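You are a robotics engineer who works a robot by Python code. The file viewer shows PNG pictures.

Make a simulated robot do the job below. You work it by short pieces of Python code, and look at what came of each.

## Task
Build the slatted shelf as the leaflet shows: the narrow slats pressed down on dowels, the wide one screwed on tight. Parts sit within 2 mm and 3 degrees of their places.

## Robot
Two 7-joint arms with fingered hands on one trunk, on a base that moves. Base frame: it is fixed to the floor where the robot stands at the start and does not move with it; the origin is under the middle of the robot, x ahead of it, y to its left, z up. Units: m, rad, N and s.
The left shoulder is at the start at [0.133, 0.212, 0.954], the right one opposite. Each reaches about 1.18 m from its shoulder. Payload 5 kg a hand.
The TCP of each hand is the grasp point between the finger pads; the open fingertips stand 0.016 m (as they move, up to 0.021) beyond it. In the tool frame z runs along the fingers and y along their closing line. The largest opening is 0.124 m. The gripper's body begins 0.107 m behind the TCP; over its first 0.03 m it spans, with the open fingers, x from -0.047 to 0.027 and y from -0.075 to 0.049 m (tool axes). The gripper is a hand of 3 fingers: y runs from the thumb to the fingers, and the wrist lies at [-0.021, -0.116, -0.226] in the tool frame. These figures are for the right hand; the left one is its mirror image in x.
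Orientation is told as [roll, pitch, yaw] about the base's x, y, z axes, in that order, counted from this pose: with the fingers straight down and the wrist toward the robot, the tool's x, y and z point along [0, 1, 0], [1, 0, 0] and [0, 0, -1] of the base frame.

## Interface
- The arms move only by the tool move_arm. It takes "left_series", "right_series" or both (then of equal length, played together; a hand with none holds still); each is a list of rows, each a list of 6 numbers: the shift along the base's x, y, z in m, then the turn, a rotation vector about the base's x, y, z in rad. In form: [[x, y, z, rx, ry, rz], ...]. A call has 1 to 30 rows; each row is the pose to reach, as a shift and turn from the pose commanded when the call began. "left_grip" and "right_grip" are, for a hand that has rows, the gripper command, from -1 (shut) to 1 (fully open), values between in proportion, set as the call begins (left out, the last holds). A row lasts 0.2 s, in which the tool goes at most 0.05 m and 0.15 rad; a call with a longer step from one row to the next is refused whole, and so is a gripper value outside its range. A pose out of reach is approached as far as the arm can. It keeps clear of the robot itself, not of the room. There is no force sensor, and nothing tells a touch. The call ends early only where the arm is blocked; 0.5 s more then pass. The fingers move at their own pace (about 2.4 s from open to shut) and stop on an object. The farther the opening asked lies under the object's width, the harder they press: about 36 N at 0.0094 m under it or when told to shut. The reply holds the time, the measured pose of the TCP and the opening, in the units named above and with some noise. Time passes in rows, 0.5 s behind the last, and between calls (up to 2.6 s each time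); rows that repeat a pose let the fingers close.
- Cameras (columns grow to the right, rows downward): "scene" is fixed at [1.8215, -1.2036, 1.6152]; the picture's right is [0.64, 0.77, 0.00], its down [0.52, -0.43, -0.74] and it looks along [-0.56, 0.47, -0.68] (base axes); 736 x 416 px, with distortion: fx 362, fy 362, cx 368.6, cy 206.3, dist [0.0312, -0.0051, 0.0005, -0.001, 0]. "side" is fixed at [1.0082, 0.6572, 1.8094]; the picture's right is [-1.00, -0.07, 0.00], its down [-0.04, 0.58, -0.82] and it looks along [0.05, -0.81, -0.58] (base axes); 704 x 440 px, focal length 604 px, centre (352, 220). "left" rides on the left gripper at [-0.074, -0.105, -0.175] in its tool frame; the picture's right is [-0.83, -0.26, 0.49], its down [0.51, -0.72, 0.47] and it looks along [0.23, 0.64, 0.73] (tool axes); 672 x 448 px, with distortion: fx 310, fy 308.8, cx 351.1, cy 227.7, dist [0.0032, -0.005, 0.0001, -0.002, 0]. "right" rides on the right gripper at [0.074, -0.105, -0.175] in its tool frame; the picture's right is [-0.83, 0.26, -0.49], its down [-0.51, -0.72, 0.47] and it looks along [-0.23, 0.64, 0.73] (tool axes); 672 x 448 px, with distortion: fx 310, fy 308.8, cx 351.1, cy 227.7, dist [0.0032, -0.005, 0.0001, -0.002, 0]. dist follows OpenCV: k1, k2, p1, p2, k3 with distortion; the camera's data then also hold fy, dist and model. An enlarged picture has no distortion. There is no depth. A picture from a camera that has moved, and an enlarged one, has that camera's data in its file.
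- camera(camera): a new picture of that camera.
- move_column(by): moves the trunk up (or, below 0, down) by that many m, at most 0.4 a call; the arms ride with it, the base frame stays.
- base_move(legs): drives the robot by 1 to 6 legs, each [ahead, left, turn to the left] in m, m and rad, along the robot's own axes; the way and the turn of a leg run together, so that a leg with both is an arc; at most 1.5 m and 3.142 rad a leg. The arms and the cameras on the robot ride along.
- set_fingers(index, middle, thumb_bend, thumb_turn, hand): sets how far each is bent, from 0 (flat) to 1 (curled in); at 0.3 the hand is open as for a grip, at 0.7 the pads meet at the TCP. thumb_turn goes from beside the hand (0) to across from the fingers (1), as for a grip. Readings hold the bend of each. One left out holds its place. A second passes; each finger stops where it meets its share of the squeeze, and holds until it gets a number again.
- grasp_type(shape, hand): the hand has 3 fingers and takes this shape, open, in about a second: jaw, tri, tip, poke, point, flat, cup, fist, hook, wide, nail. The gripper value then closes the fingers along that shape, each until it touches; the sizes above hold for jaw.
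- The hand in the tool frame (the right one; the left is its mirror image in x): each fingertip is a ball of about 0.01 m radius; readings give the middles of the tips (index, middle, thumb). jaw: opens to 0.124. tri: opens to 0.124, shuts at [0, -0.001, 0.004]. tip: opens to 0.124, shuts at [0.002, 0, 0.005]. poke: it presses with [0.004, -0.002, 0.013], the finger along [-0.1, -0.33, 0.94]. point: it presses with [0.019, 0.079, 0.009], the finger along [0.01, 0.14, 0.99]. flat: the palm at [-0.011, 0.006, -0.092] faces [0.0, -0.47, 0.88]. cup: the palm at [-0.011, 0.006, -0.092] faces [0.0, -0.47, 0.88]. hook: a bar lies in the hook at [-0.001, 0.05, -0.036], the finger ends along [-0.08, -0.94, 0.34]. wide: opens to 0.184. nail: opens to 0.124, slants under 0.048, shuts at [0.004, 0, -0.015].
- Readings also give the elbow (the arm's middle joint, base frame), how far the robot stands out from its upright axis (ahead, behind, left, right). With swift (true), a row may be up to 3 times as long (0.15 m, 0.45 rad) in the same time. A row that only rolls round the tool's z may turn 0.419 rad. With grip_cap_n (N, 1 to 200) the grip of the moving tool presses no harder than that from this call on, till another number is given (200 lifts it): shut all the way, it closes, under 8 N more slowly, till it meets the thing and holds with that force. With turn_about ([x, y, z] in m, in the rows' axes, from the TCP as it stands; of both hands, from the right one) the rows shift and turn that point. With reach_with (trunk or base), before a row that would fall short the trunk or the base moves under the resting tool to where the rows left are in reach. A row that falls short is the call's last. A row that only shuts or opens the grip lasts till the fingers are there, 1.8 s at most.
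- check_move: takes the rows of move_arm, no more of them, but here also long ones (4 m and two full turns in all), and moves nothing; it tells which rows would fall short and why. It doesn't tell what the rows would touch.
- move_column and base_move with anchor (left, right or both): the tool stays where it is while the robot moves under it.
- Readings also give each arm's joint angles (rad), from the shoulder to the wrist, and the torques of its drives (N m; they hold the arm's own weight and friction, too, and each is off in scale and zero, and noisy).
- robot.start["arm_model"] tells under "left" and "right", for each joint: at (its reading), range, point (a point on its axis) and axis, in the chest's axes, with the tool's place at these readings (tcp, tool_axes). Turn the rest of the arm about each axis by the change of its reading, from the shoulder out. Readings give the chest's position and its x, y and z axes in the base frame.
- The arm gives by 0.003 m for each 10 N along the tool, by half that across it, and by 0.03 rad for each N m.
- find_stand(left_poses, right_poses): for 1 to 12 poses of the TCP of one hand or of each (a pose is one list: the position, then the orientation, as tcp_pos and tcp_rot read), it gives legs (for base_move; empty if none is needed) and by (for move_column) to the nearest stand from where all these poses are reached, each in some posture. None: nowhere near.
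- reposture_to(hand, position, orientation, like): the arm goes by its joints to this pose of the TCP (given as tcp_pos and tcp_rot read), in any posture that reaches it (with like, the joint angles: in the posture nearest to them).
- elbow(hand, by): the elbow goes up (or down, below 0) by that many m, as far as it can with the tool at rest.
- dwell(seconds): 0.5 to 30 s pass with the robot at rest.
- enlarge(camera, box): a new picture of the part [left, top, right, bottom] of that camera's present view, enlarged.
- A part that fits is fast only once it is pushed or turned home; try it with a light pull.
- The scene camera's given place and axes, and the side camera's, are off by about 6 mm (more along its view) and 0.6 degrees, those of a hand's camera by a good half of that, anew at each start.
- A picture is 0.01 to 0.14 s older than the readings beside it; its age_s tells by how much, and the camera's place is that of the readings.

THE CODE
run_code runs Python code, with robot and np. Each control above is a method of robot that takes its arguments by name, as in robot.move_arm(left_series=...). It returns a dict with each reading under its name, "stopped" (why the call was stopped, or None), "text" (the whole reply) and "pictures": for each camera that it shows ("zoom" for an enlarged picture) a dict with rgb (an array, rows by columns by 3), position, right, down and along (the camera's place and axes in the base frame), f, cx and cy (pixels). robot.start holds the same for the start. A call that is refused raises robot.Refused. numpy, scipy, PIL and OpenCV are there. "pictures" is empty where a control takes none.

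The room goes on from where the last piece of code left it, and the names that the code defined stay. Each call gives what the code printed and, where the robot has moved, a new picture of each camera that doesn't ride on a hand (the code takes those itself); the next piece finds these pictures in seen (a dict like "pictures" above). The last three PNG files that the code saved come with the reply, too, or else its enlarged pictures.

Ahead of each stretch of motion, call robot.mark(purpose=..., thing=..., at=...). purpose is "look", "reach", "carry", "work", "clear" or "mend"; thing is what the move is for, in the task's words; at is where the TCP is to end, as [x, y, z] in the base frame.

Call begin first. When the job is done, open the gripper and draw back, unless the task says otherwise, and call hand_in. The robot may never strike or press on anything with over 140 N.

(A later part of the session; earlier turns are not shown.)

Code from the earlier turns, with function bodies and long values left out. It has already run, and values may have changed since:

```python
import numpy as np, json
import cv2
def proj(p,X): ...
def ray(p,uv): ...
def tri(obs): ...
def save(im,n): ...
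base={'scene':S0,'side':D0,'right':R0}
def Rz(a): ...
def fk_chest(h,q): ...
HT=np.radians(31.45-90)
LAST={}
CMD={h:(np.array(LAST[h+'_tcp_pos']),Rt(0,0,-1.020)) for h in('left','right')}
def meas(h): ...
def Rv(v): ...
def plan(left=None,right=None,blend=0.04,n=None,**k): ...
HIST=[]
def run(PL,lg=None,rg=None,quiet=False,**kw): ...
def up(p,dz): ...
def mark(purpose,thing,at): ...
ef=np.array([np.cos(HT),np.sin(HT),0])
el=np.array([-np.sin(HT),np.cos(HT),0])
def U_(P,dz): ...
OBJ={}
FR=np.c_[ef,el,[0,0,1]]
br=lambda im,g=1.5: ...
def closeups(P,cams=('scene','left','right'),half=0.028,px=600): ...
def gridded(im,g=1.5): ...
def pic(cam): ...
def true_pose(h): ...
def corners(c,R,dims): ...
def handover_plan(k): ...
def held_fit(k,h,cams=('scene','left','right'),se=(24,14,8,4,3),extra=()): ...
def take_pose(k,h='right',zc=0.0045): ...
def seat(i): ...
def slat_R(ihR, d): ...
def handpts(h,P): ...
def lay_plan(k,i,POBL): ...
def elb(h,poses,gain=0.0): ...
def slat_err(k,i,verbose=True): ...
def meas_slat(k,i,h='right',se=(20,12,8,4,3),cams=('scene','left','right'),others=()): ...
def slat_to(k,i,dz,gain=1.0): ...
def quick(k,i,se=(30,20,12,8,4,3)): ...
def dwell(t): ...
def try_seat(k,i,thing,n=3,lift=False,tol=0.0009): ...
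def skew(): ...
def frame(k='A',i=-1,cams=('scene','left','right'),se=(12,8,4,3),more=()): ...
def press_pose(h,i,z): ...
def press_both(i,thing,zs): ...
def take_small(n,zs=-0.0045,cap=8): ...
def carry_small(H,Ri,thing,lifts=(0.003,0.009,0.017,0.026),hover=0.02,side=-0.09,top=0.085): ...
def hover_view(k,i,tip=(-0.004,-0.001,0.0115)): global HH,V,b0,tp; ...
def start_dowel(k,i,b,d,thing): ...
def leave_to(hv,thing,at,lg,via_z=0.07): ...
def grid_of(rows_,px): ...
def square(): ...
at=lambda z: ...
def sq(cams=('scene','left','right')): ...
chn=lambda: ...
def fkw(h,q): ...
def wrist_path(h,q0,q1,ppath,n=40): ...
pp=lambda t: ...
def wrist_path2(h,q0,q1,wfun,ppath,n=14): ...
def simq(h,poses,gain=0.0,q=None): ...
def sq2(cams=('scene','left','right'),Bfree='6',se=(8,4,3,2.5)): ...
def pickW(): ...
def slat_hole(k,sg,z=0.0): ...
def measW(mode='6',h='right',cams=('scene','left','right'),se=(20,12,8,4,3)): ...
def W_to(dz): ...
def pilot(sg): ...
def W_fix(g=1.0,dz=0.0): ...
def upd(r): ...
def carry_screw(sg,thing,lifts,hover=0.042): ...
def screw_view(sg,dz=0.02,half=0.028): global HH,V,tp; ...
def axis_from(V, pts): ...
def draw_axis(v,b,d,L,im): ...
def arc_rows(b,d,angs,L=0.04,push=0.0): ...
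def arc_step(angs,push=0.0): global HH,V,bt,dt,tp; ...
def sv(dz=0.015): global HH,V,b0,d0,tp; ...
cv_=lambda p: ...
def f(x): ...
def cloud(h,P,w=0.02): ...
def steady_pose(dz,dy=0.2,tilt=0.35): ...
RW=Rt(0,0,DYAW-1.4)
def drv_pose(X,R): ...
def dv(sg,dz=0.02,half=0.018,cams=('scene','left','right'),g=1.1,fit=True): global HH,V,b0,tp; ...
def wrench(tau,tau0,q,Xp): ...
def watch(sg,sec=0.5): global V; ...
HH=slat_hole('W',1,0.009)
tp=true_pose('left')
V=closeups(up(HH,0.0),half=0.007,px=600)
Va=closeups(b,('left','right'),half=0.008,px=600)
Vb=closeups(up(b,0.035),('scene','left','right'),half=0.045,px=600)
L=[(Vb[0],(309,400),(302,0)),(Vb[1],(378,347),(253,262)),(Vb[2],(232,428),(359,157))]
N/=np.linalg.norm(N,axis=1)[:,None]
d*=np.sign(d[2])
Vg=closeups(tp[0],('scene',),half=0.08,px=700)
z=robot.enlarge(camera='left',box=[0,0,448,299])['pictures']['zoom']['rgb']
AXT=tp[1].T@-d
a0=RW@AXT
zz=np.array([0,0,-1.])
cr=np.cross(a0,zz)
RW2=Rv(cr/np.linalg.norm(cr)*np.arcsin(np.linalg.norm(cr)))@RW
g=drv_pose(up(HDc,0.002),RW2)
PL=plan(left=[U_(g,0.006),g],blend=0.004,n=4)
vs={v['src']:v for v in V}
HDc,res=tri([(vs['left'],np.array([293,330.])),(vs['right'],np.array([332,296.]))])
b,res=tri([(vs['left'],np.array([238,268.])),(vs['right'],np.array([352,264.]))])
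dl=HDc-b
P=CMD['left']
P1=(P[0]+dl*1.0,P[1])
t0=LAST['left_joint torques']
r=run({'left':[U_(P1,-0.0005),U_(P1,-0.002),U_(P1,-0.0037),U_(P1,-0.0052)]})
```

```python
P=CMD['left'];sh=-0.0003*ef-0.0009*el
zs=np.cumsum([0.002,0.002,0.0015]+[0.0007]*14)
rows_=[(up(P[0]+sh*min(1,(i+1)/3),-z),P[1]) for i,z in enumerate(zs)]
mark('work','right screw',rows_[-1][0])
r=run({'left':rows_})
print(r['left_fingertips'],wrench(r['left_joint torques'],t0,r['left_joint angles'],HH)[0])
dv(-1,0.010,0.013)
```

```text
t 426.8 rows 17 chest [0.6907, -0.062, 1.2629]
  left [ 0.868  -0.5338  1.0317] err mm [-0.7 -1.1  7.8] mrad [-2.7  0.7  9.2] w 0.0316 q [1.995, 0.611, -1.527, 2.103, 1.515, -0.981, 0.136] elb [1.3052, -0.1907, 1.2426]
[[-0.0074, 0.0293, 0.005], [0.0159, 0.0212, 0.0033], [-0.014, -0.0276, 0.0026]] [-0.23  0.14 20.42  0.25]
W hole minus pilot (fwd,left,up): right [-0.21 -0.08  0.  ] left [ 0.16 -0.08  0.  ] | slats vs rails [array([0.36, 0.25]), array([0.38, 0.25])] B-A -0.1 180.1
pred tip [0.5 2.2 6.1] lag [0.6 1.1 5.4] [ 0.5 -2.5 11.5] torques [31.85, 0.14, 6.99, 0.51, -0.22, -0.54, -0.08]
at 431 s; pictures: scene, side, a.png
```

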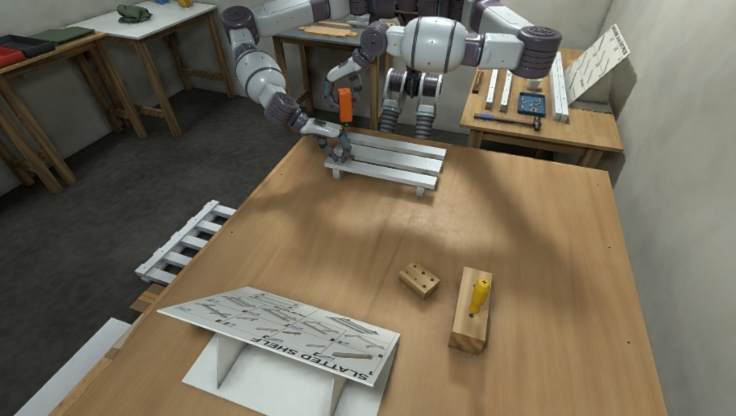

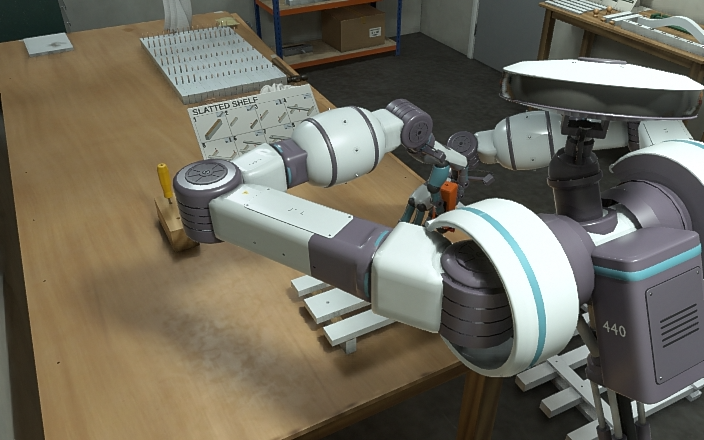

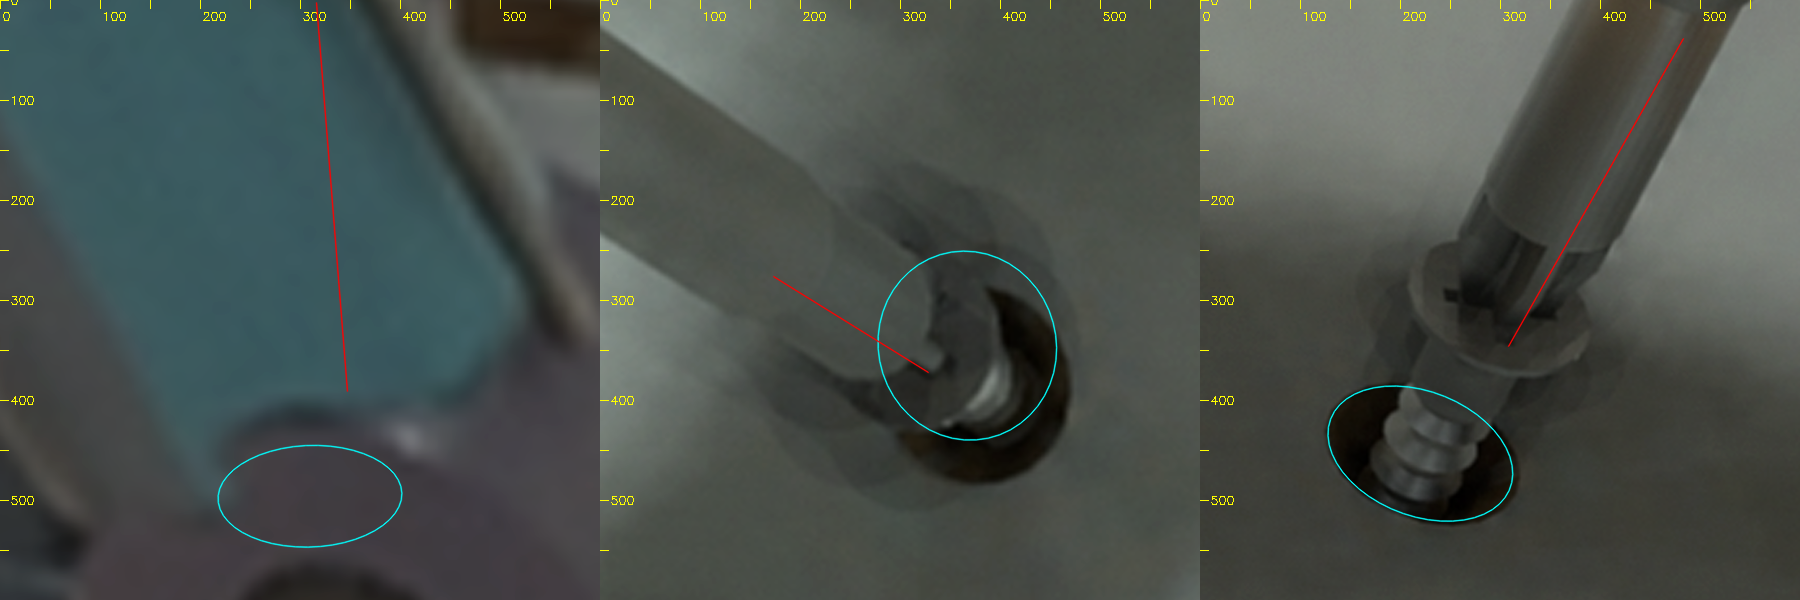

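```python
old=Vg[0]['rgb']
p,R=meas('left');Vg=closeups(p,('scene',),half=0.08,px=700)
Vs=closeups(p,('side',),half=0.08,px=700) if 'side' in base else []
z=robot.enlarge(camera='left',box=[250,150,450,290])['pictures']['zoom']['rgb']
save(grid_of([[old,Vg[0]['rgb']],[z]+[v['rgb'] for v in Vs]],700),'a');print(LAST['left_bend'],LAST['left_width'])
for L,C in HIST[-12:]: print(L['clock'],L['left_bend'],L['left_fingertips'],L['left_width'])
```

```text
[0.58, 0.64, 0.58, 0.95] 0.0316
390.0 [0.59, 0.59, 0.58, 1.0] [[-0.0076, 0.0268, 0.0041], [0.0158, 0.0272, 0.0051], [0.001, -0.029, 0.0027]] 0.0325
390.8 [0.59, 0.59, 0.58, 1.0] [[-0.0076, 0.0268, 0.0041], [0.0158, 0.0272, 0.0051], [0.001, -0.029, 0.0027]] 0.0325
392.1 [0.59, 0.59, 0.58, 1.0] [[-0.0076, 0.0268, 0.0041], [0.0158, 0.0272, 0.0051], [0.001, -0.029, 0.0027]] 0.0331
393.3 [0.59, 0.59, 0.58, 1.0] [[-0.0068, 0.026, 0.0041], [0.0155, 0.0275, 0.0035], [0.001, -0.029, 0.0027]] 0.0331
404.0 [0.59, 0.59, 0.57, 1.0] [[-0.0096, 0.0272, 0.0053], [0.0155, 0.0275, 0.0035], [-0.0008, -0.0287, 0.0027]] 0.0333
410.1 [0.59, 0.63, 0.57, 0.97] [[-0.0083, 0.0266, 0.0049], [0.0161, 0.0219, 0.0026], [-0.0097, -0.0292, 0.0032]] 0.0337
414.7 [0.59, 0.64, 0.57, 0.97] [[-0.0081, 0.0287, 0.005], [0.0158, 0.0214, 0.0029], [-0.01, -0.0293, 0.0034]] 0.0339
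417.6 [0.58, 0.65, 0.57, 0.96] [[-0.0081, 0.0287, 0.005], [0.0158, 0.0194, 0.0022], [-0.0127, -0.0289, 0.004]] 0.034
420.9 [0.58, 0.63, 0.58, 0.96] [[-0.0074, 0.0272, 0.0051], [0.0155, 0.0223, 0.0034], [-0.0115, -0.0279, 0.003]] 0.0316
422.1 [0.58, 0.63, 0.58, 0.96] [[-0.0074, 0.0272, 0.0051], [0.0155, 0.0223, 0.0034], [-0.0115, -0.0279, 0.003]] 0.0316
423.1 [0.58, 0.63, 0.58, 0.96] [[-0.0074, 0.0272, 0.0051], [0.0155, 0.0223, 0.0034], [-0.0115, -0.0279, 0.003]] 0.0316
426.8 [0.58, 0.64, 0.58, 0.95] [[-0.0074, 0.0293, 0.005], [0.0159, 0.0212, 0.0033], [-0.014, -0.0276, 0.0026]] 0.0316
at 431 s; pictures: a.png
```

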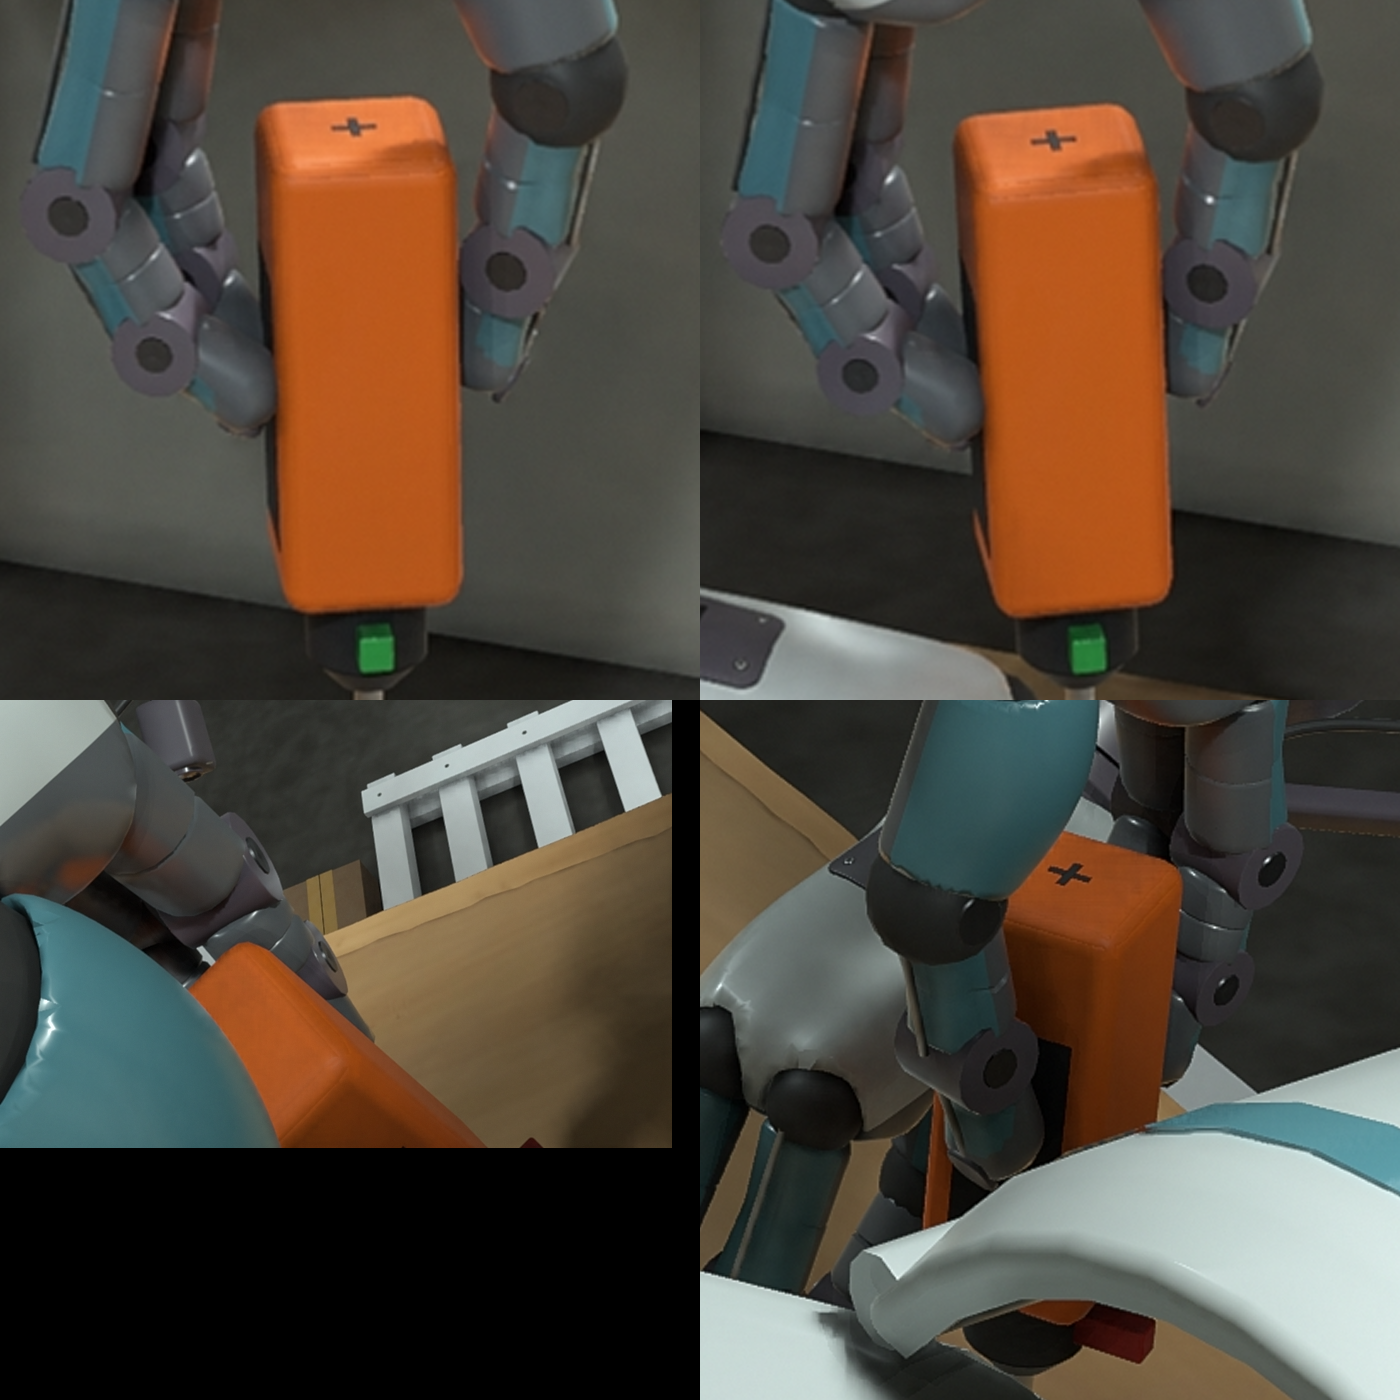

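```python
P=CMD['left']
zs=np.cumsum([0.0012,0.001]+[0.0007]*13)
rows_=[U_(P,-z) for z in zs]
mark('work','right screw',rows_[-1][0])
r=run({'left':rows_})
print(r['left_bend'],r['left_fingertips'],wrench(r['left_joint torques'],t0,r['left_joint angles'],HH)[0])
base['left']=pic('left');base['right']=pic('right');V1=closeups(up(HH,0.002),('left','right'),half=0.008,px=500)
p,R=meas('left');Vg=closeups(p,('scene',),half=0.08,px=500)
save(grid_of([[v['rgb'] for v in V1+Vg]],500),'a')
```

```text
t 434.2 rows 15 chest [0.6905, -0.0616, 1.263]
  left [ 0.8675 -0.5325  1.0251] err mm [-1.2  0.2 12.5] mrad [-3.4 -0.  13.2] w 0.0324 q [1.984, 0.611, -1.532, 2.107, 1.496, -0.977, 0.143] elb [1.3067, -0.1917, 1.2375]
[0.58, 0.64, 0.58, 0.96] [[-0.0074, 0.0293, 0.005], [0.0159, 0.0212, 0.0033], [-0.0117, -0.0285, 0.003]] [-0.32 -0.06 24.34  0.57]
at 438 s; pictures: scene, side, a.png
```

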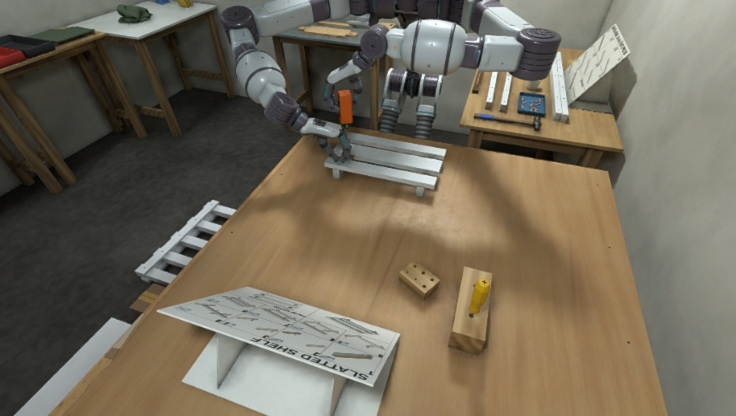

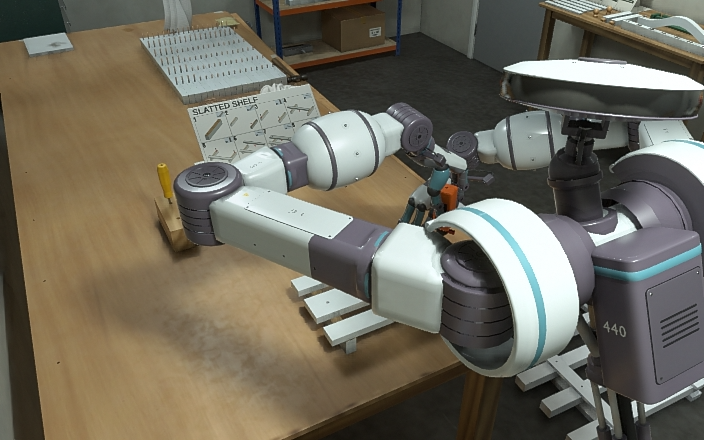

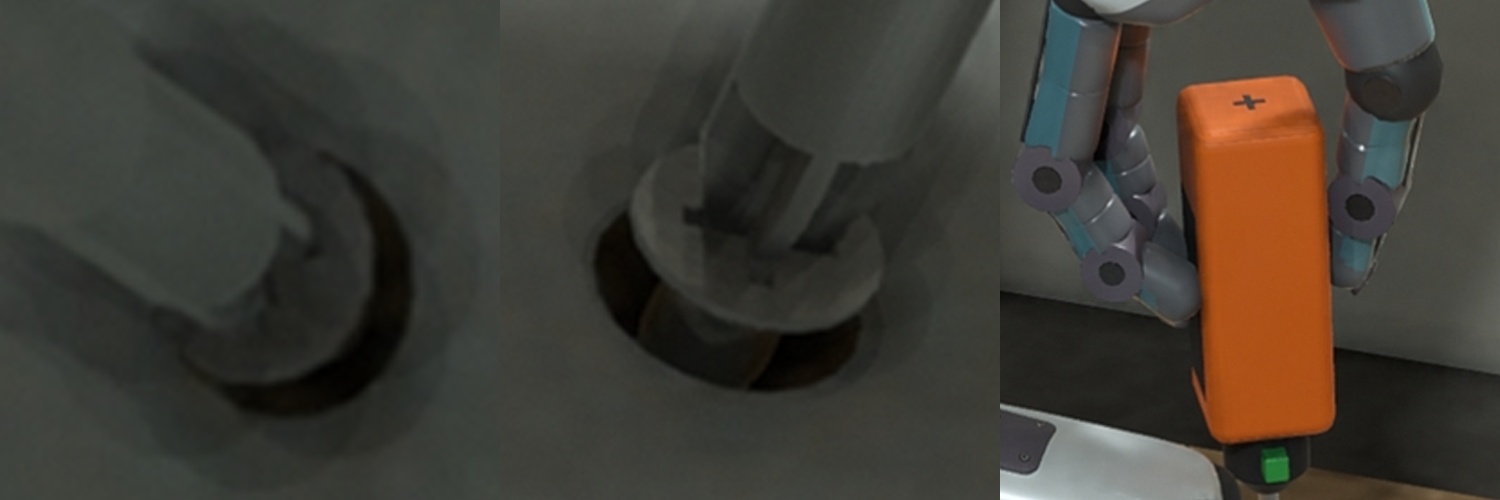

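```python
dv(-1,0.002,0.008)
Vr0=V
p,R=meas('left');Vg=closeups(p,('scene',),half=0.08,px=600)
save(grid_of([[br(v['rgb'],1.8) if False else np.clip(v['rgb']*1.8,0,255).astype(np.uint8) for v in V[1:]]+[Vg[0]['rgb']]],600),'b')
```

```text
W hole minus pilot (fwd,left,up): right [-0.27 -0.09  0.  ] left [-0.11 -0.09  0.  ] | slats vs rails [array([0.48, 0.31]), array([0.52, 0.23])] B-A 0.13 179.92
pred tip [ 0.3  0.  -2. ] lag [-0.  -0.8  8.6] [-0.9 -4.  15.1] torques [29.73, -0.02, 4.99, 0.09, -0.21, -1.04, -0.41]
at 438 s; pictures: a.png, b.png
```

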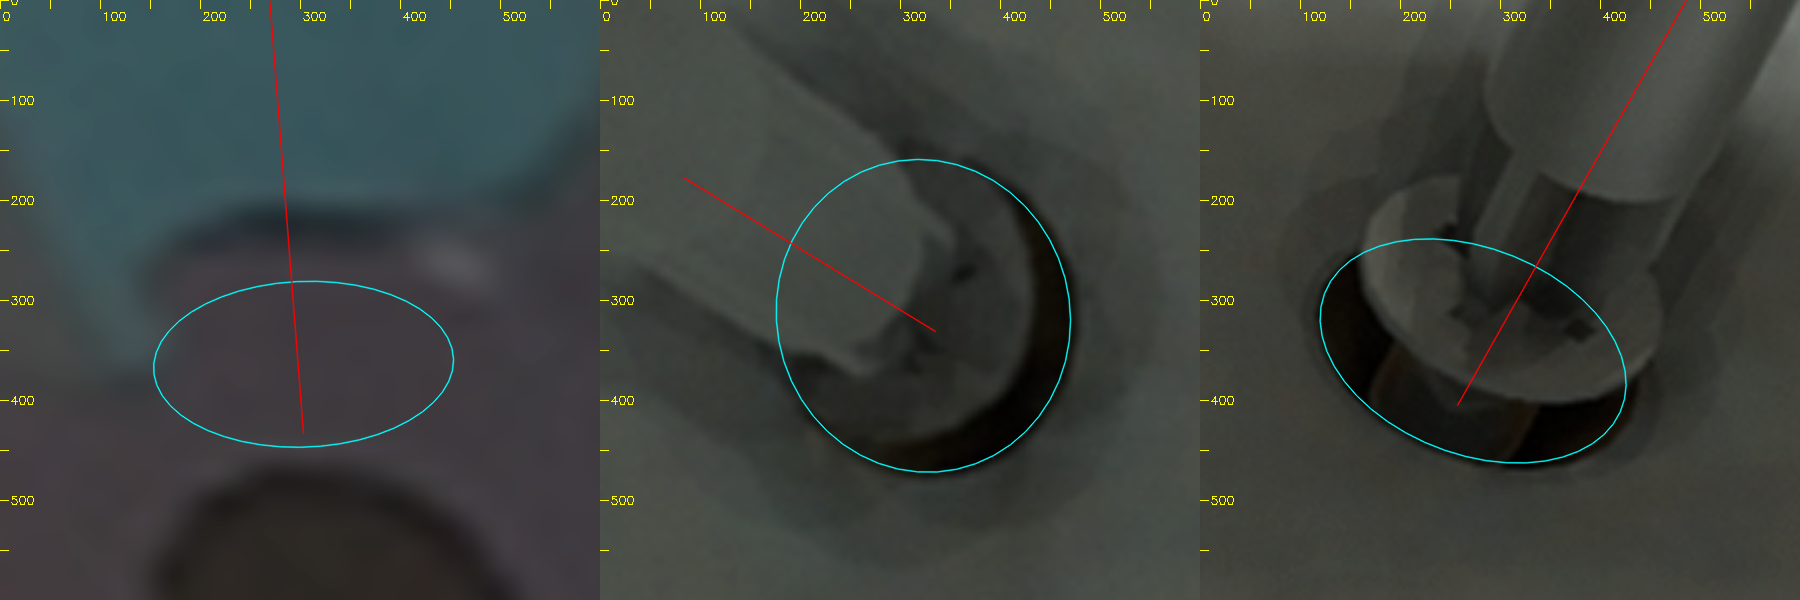

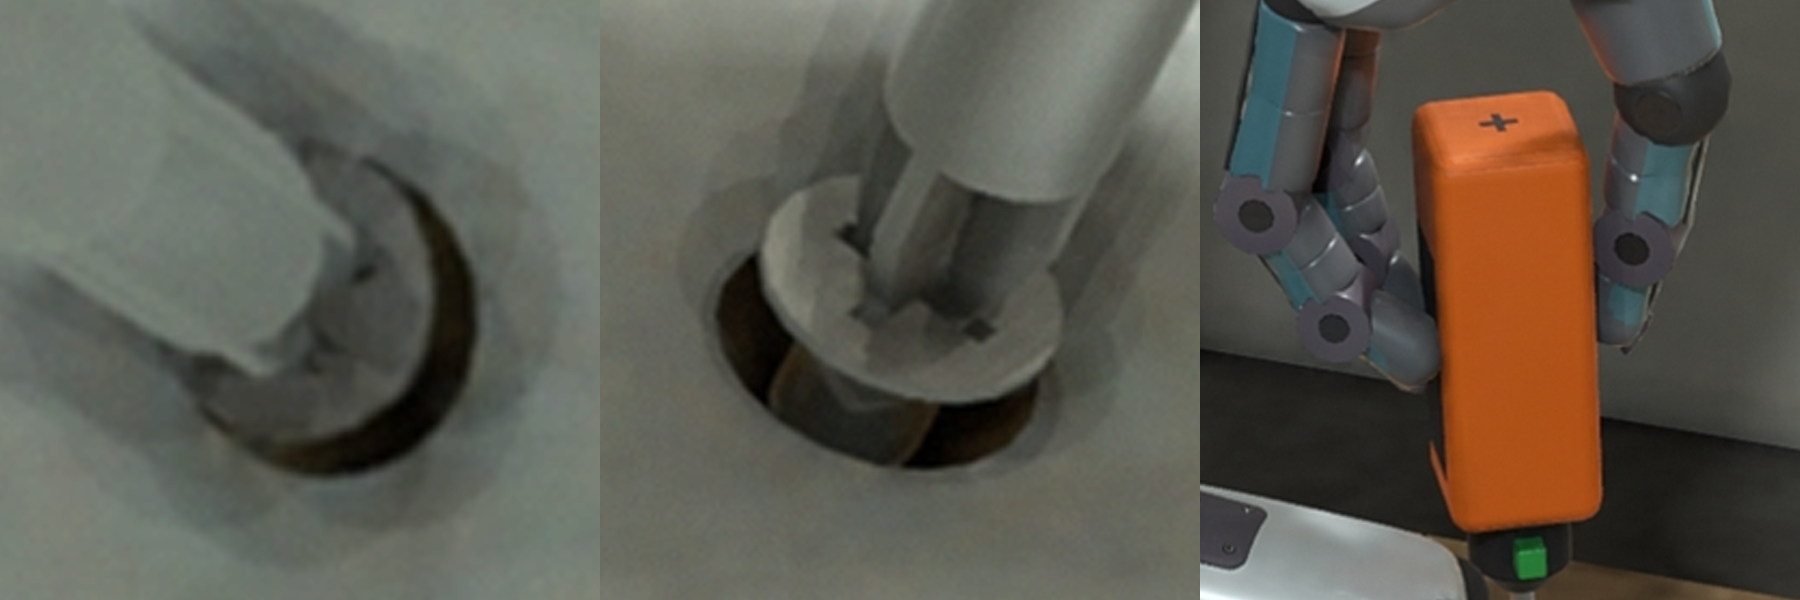

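```python
def rep(r,sg=-1,g=1.8):
    global V1
    p,R,_,_=fk_chest('left',np.array(r['left_joint angles']));pf=np.array(r['chest axes']).T@p+np.array(r['chest position'])
    print(r['clock'],r['left_bend'],r['left_fingertips'],'fk z',round(pf[2]*1000,1),'tcp z',r['left_tcp_pos'][2],'cmd',round(CMD['left'][0][2]*1000,1),r['left_joint torques'],wrench(r['left_joint torques'],t0,r['left_joint angles'],HH)[0])
def shot(g=1.8,px=450):
    base['left']=pic('left');base['right']=pic('right');V1=closeups(up(HH,0.001),('left','right'),half=0.007,px=px)
    p,R=meas('left');Vg=closeups(p,('scene',),half=0.08,px=px)
    return [np.clip(v['rgb']*g,0,255).astype(np.uint8) for v in V1]+[Vg[0]['rgb']]
P=CMD['left']
zs=np.cumsum([0.001,0.0008]+[0.0005]*7)
rows_=[U_(P,-z) for z in zs]
mark('work','right screw',rows_[-1][0])
r=run({'left':rows_},quiet=True);rep(r)
S0=shot();S1=shot()
save(grid_of([S0,S1],450),'a')
```

```text
440.1 [0.58, 0.64, 0.58, 0.96] [[-0.0059, 0.0292, 0.005], [0.0159, 0.0212, 0.0033], [-0.0127, -0.028, 0.0022]] fk z 1020.0 tcp z 1.0197 cmd 1007.3 [29.13, -0.39, 4.66, 0.2, -0.29, -0.99, -0.52] [-0.43  0.31 25.47  0.69]
at 442 s; pictures: scene, side, a.png
```

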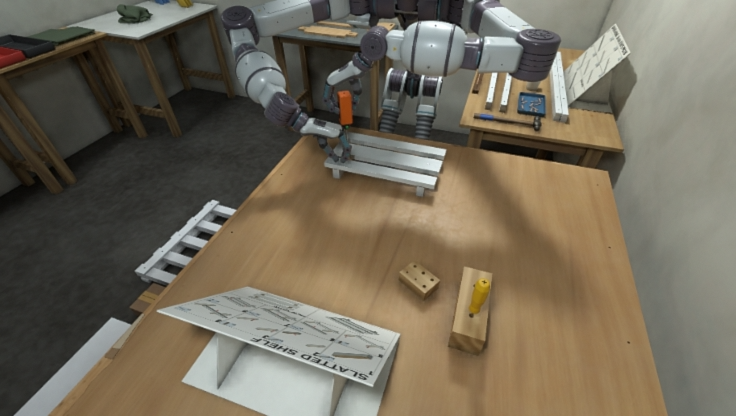

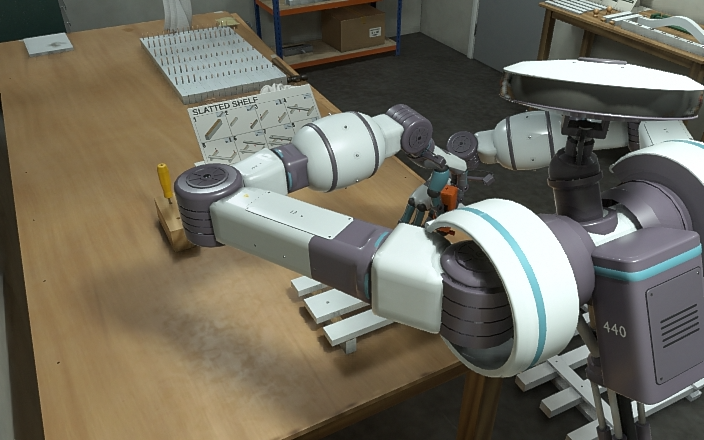

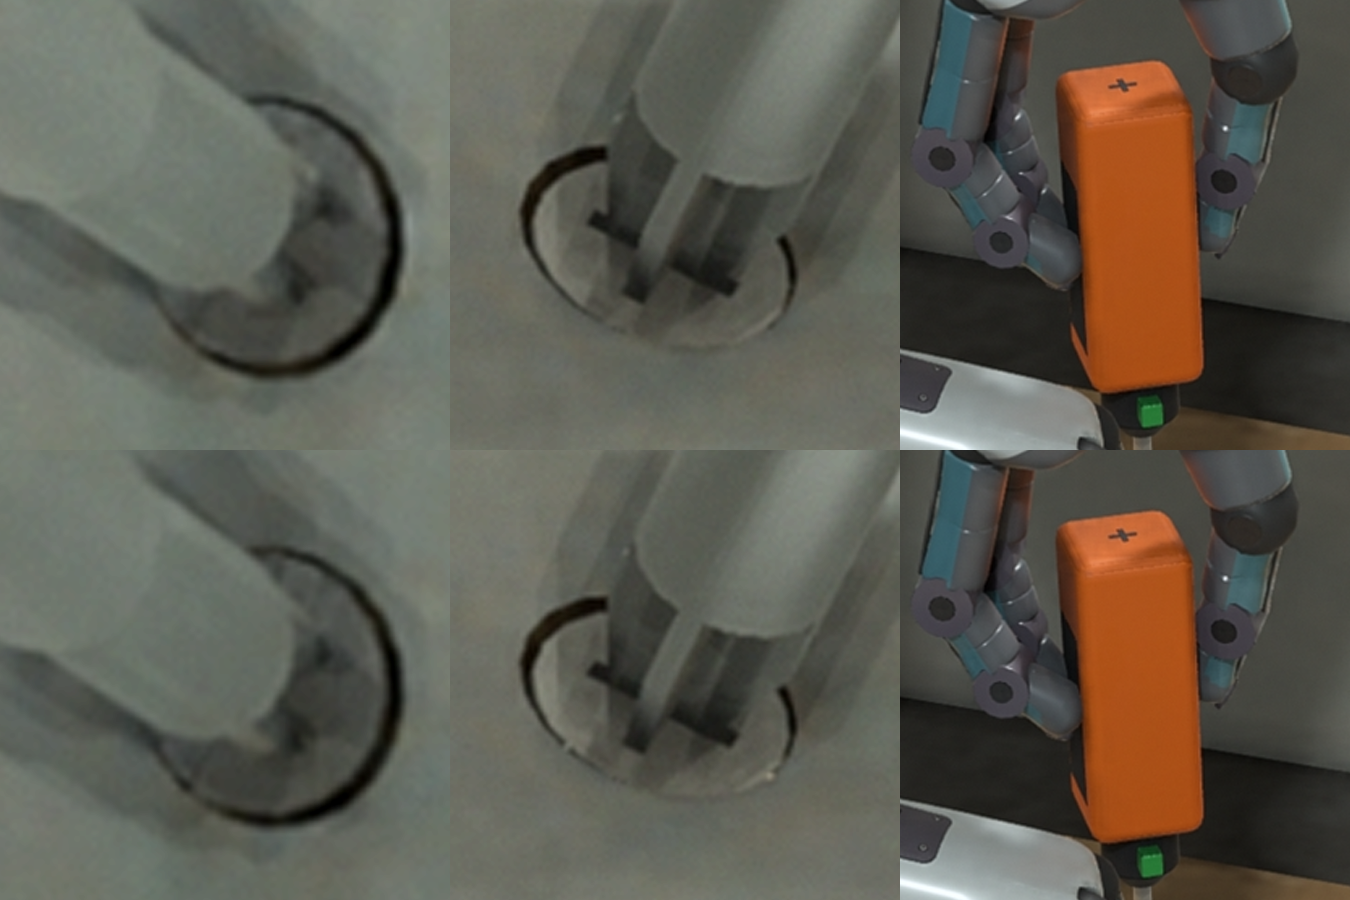

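```python
P=CMD['left']
rows_=[U_(P,-z) for z in (0.001,0.002,0.003,0.004)]
mark('work','right screw',rows_[-1][0])
r=run({'left':rows_},quiet=True);rep(r)
S2=shot()
save(grid_of([S1,S2],450),'a')
```

```text
442.6 [0.57, 0.65, 0.58, 0.94] [[-0.0059, 0.0292, 0.005], [0.0154, 0.0199, 0.0023], [-0.0163, -0.0274, 0.0025]] fk z 1016.9 tcp z 1.0181 cmd 1003.3 [27.82, 0.2, 2.93, 0.92, -0.26, -1.42, -0.61] [-0.17 -0.   28.25  0.79]
at 443 s; pictures: scene, side, a.png
```

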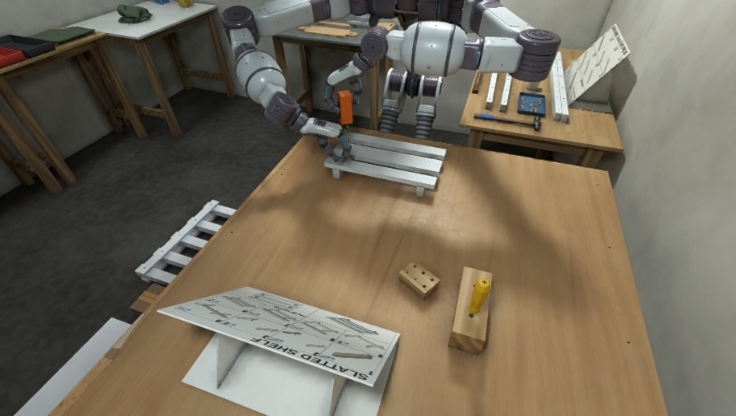

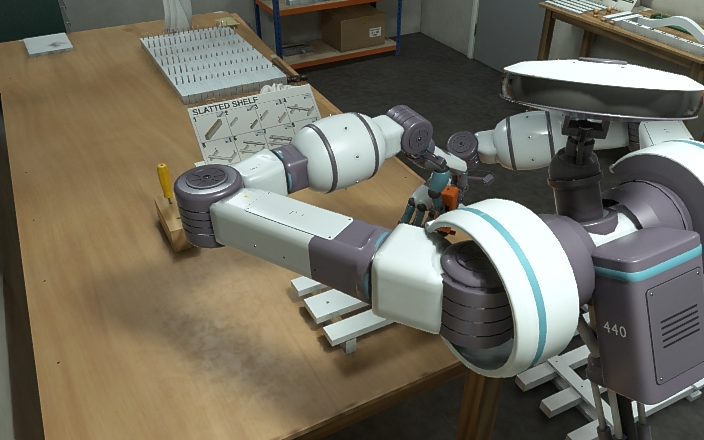

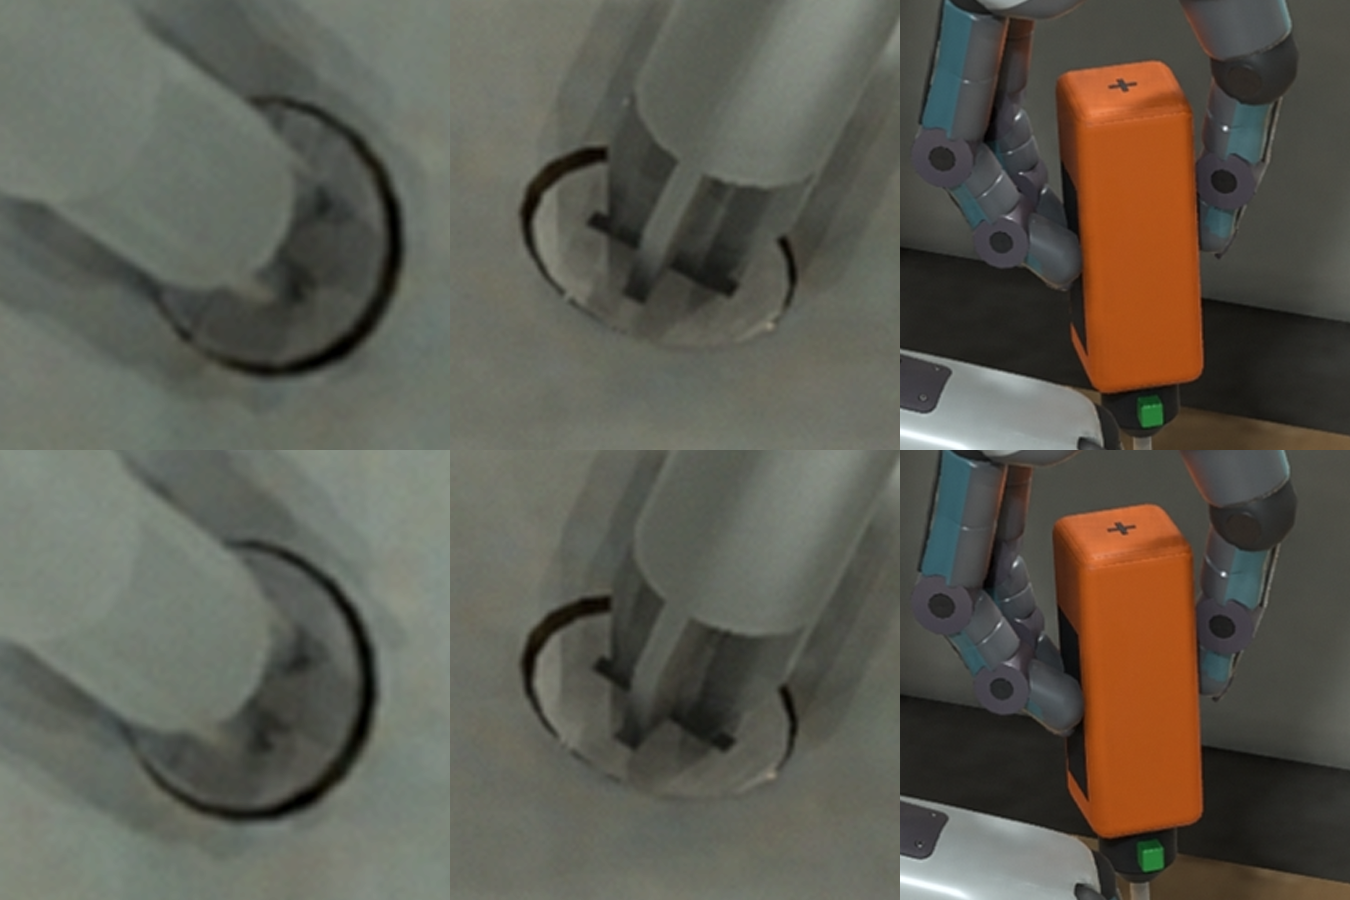

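```python
Z,e=measW('flat',h=None,se=(8,4,3))
HL=slat_hole('W',1,0.009);HR=slat_hole('W',-1,0.009)
def avgclose(P,c,half=0.006,px=600,n=4):
    A=[closeups(P,(c,),half=half,px=px) for _ in range(n)]
    if not A[0]: return None
    v=A[0][0];v['rgb']=np.mean([a[0]['rgb'].astype(float) for a in A],0).astype(np.uint8);return v
VL=[v for v in (avgclose(HL,c) for c in('scene','side','left','right')) if v is not None]
VR=[avgclose(HR,c) for c in('left','right')]
print([v['src'] for v in VL])
def st(im): im=im.astype(float);return np.clip(im*200/np.percentile(im,90),0,255).astype(np.uint8)
ims=[gridded(st(v['rgb']),1) for v in VL+VR]
save(grid_of([ims[:3],ims[3:]],600),'a')
```

```text
W hole minus pilot (fwd,left,up): right [-0.39 -0.1   0.  ] left [ 0.09 -0.1   0.  ] | slats vs rails [array([0.49, 0.27]), array([0.65, 0.27])] B-A -0.08 179.96
['scene', 'side', 'right']
at 443 s; pictures: a.png
```

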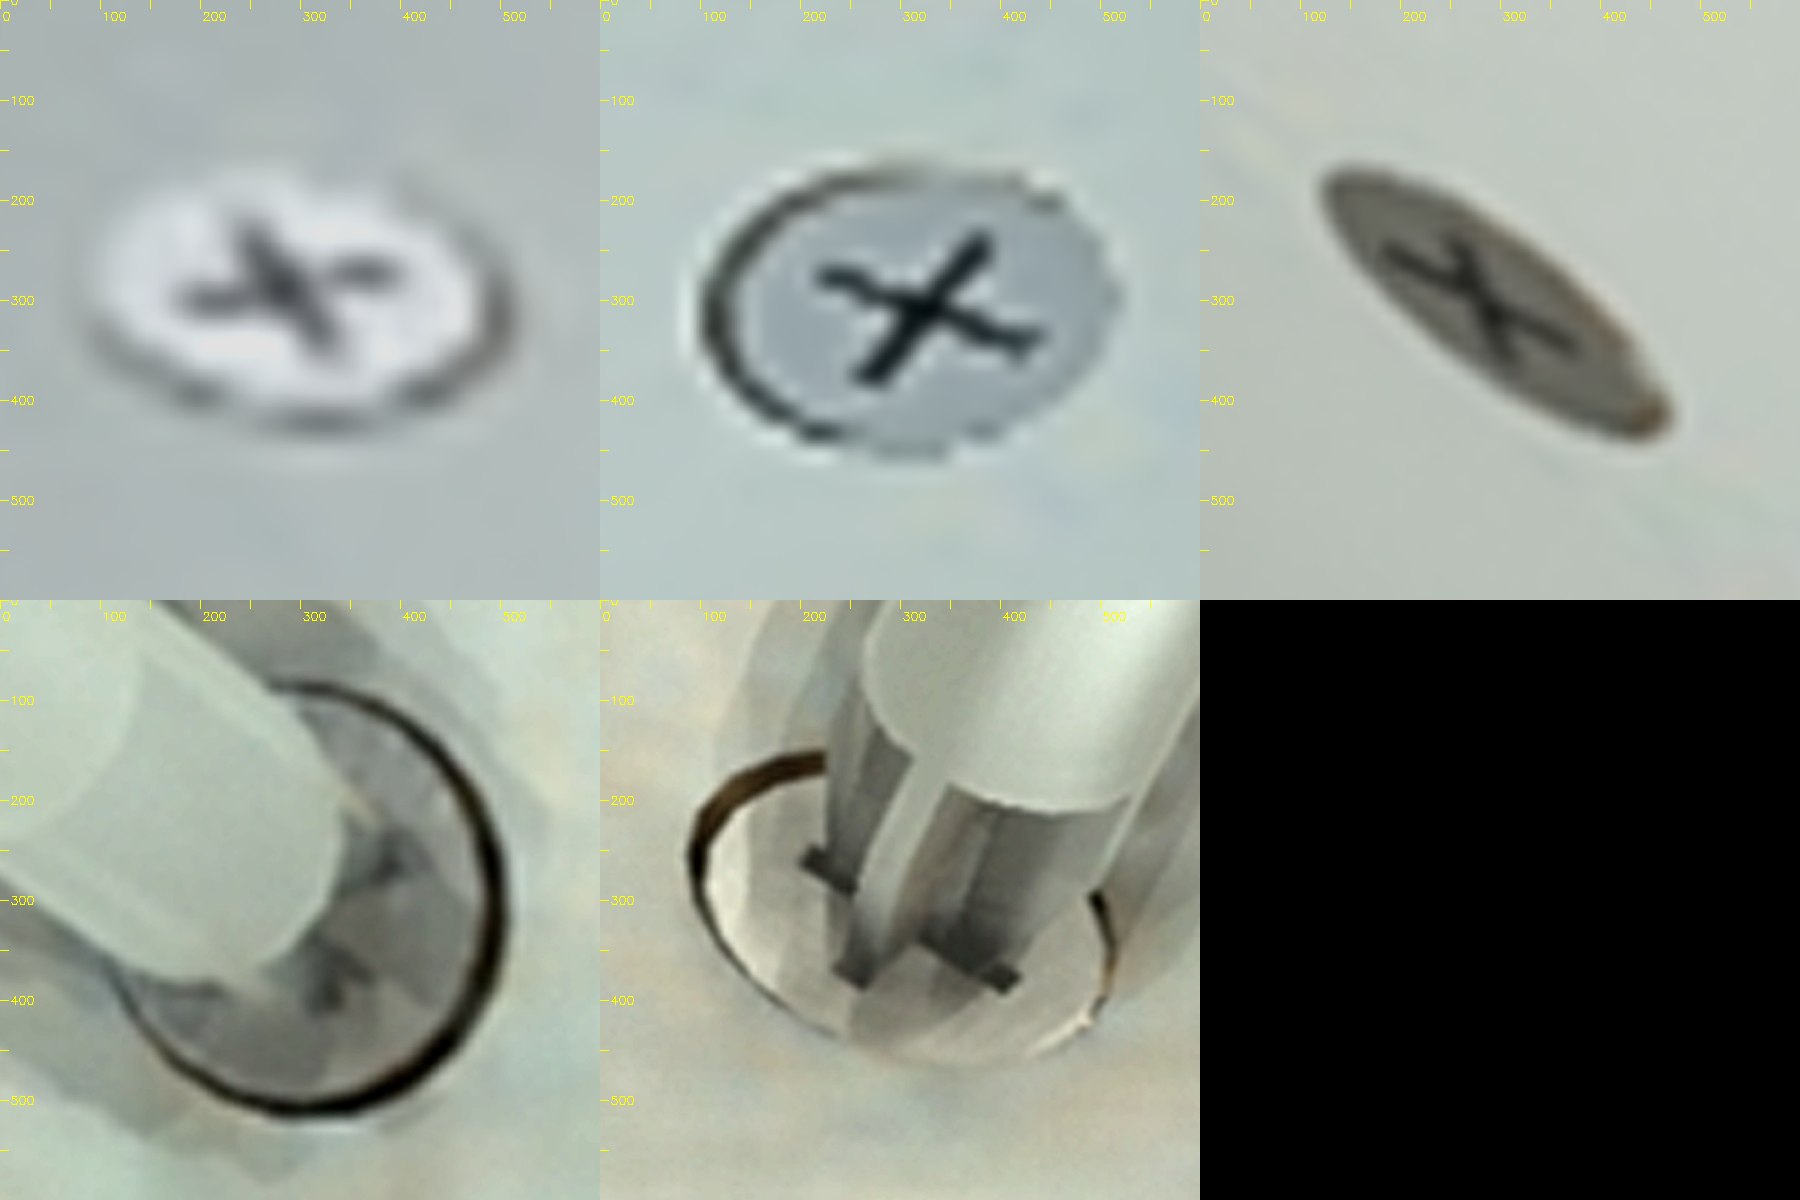

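```python
def off(Vs,H,ds):
    A=[];b=[]
    for v,d in zip(Vs,ds):
        J=np.array([(proj(v,H+FR[:,i]*0.001)[0]-proj(v,H)[0]) for i in range(3)]).T;A.append(J);b.append(d)
    A=np.vstack(A);b=np.concatenate(b);x=np.linalg.lstsq(A,b,rcond=None)[0];print(x.round(2),(A@x-b).round(1),np.sqrt(np.diag(np.linalg.inv(A.T@A)))*3)
off(VL,HL,[(-13,-14),(18,-2),(-13,0)])
off(VR,HR,[(-18,-4),(7,14)])
```

```text
[-0.19 -0.34  0.04] [-1.3  4.   1.3  1.1  1.7 -4.2] [0.0435 0.0423 0.0407]
[ 0.33 -0.16 -0.02] [ 0.8 -0.6  0.9  0.3] [0.0429 0.0477 0.0746]
at 443 s; pictures: none, as the robot has not moved
```

```python
print({k:(v['dims']) for k,v in OBJ.items()})
am=robot.start['arm_model']['right'];print(am if not isinstance(am,dict) else {k:v for k,v in am.items()})
tp=true_pose('left');print(tp[0],FR.T@tp[1])
```

```text
{'A': array([0.4  , 0.045, 0.018]), 'B': array([0.4  , 0.045, 0.018]), 'W': array([0.4  , 0.07 , 0.018]), 'R1': array([0.23 , 0.025, 0.04 ]), 'R2': array([0.23 , 0.025, 0.04 ]), 'blk': array([0.0899, 0.0598, 0.0359]), 'stand': array([0.188, 0.07 , 0.07 ])}
{'at': [0.56252, 1.37427, 1.16902, 1.79717, 1.51128, -1.92021, 0.048], 'range': [[-1.15192, 2.96706], [-0.40143, 2.56563], [-2.56563, 2.56563], [0.03491, 2.51327], [-2.86234, 2.86234], [-2.00713, 2.00713], [-3.00197, 3.00197]], 'point': [[0.02, -0.128, 0.0], [0.02, -0.2117, 0.0], [0.0349, -0.3525, -0.0237], [0.0644, -0.6874, -0.0441], [0.0428, -0.7168, 0.097], [-0.0083, -0.7033, 0.3926], [0.0459, -0.7033, 0.3829]], 'axis': [[0.0, -1.0, 0.0], [-0.8459, 0.0, -0.5333], [0.1041, -0.9807, -0.1652], [-0.9831, -0.0764, -0.1664], [-0.1701, 0.0449, 0.9844], [0.0091, -0.9988, 0.0471], [0.9841, 0.0005, -0.1777]], 'slides': [False, False, False, False, False, False, False], 'tcp': [0.2299, -0.6818, 0.3057], 'tool_axes':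 [[-0.0005, 1.0, 0.0001], [0.7342, 0.0003, 0.679], [0.679, 0.0005, -0.7342]]}
[ 0.8675 -0.5334  1.0168] [[ 0.9784  0.2047 -0.0294]
 [ 0.2051 -0.9787  0.0095]
 [-0.0268 -0.0153 -0.9995]]
at 443 s; pictures: none, as the robot has not moved
```

```python
def drvbox(c,yaw,dims,lean=np.zeros(3),half=0.085):
    R=Rv(lean)@Rz(HT+yaw);Vd=closeups(c,('scene','side','right','left'),half=half,px=620);ims=[]
    for v in Vd:
        im=gridded(v['rgb'],1.2)
        C=np.array([[a,b_,d_] for a in(-1,1) for b_ in(-1,1) for d_ in(-1,1)])*np.array(dims)/2;U=proj(v,c+C@R.T)
        for i in range(8):
            for j in range(i):
                if (C[i]!=C[j]).sum()==1: cv2.line(im,tuple(np.round(U[i]).astype(int)),tuple(np.round(U[j]).astype(int)),(0,255,255),1,cv2.LINE_AA)
        ims.append(im)
    print([v['src'] for v in Vd]);save(grid_of([ims[:3]],620),'a');return Vd
cD=np.array([HR[0],HR[1],1.0168-0.002])-0.002*ef
Vd=drvbox(cD,np.radians(35),(0.045,0.038,0.114))
```

```text
['scene', 'side', 'left']
at 443 s; pictures: a.png
```

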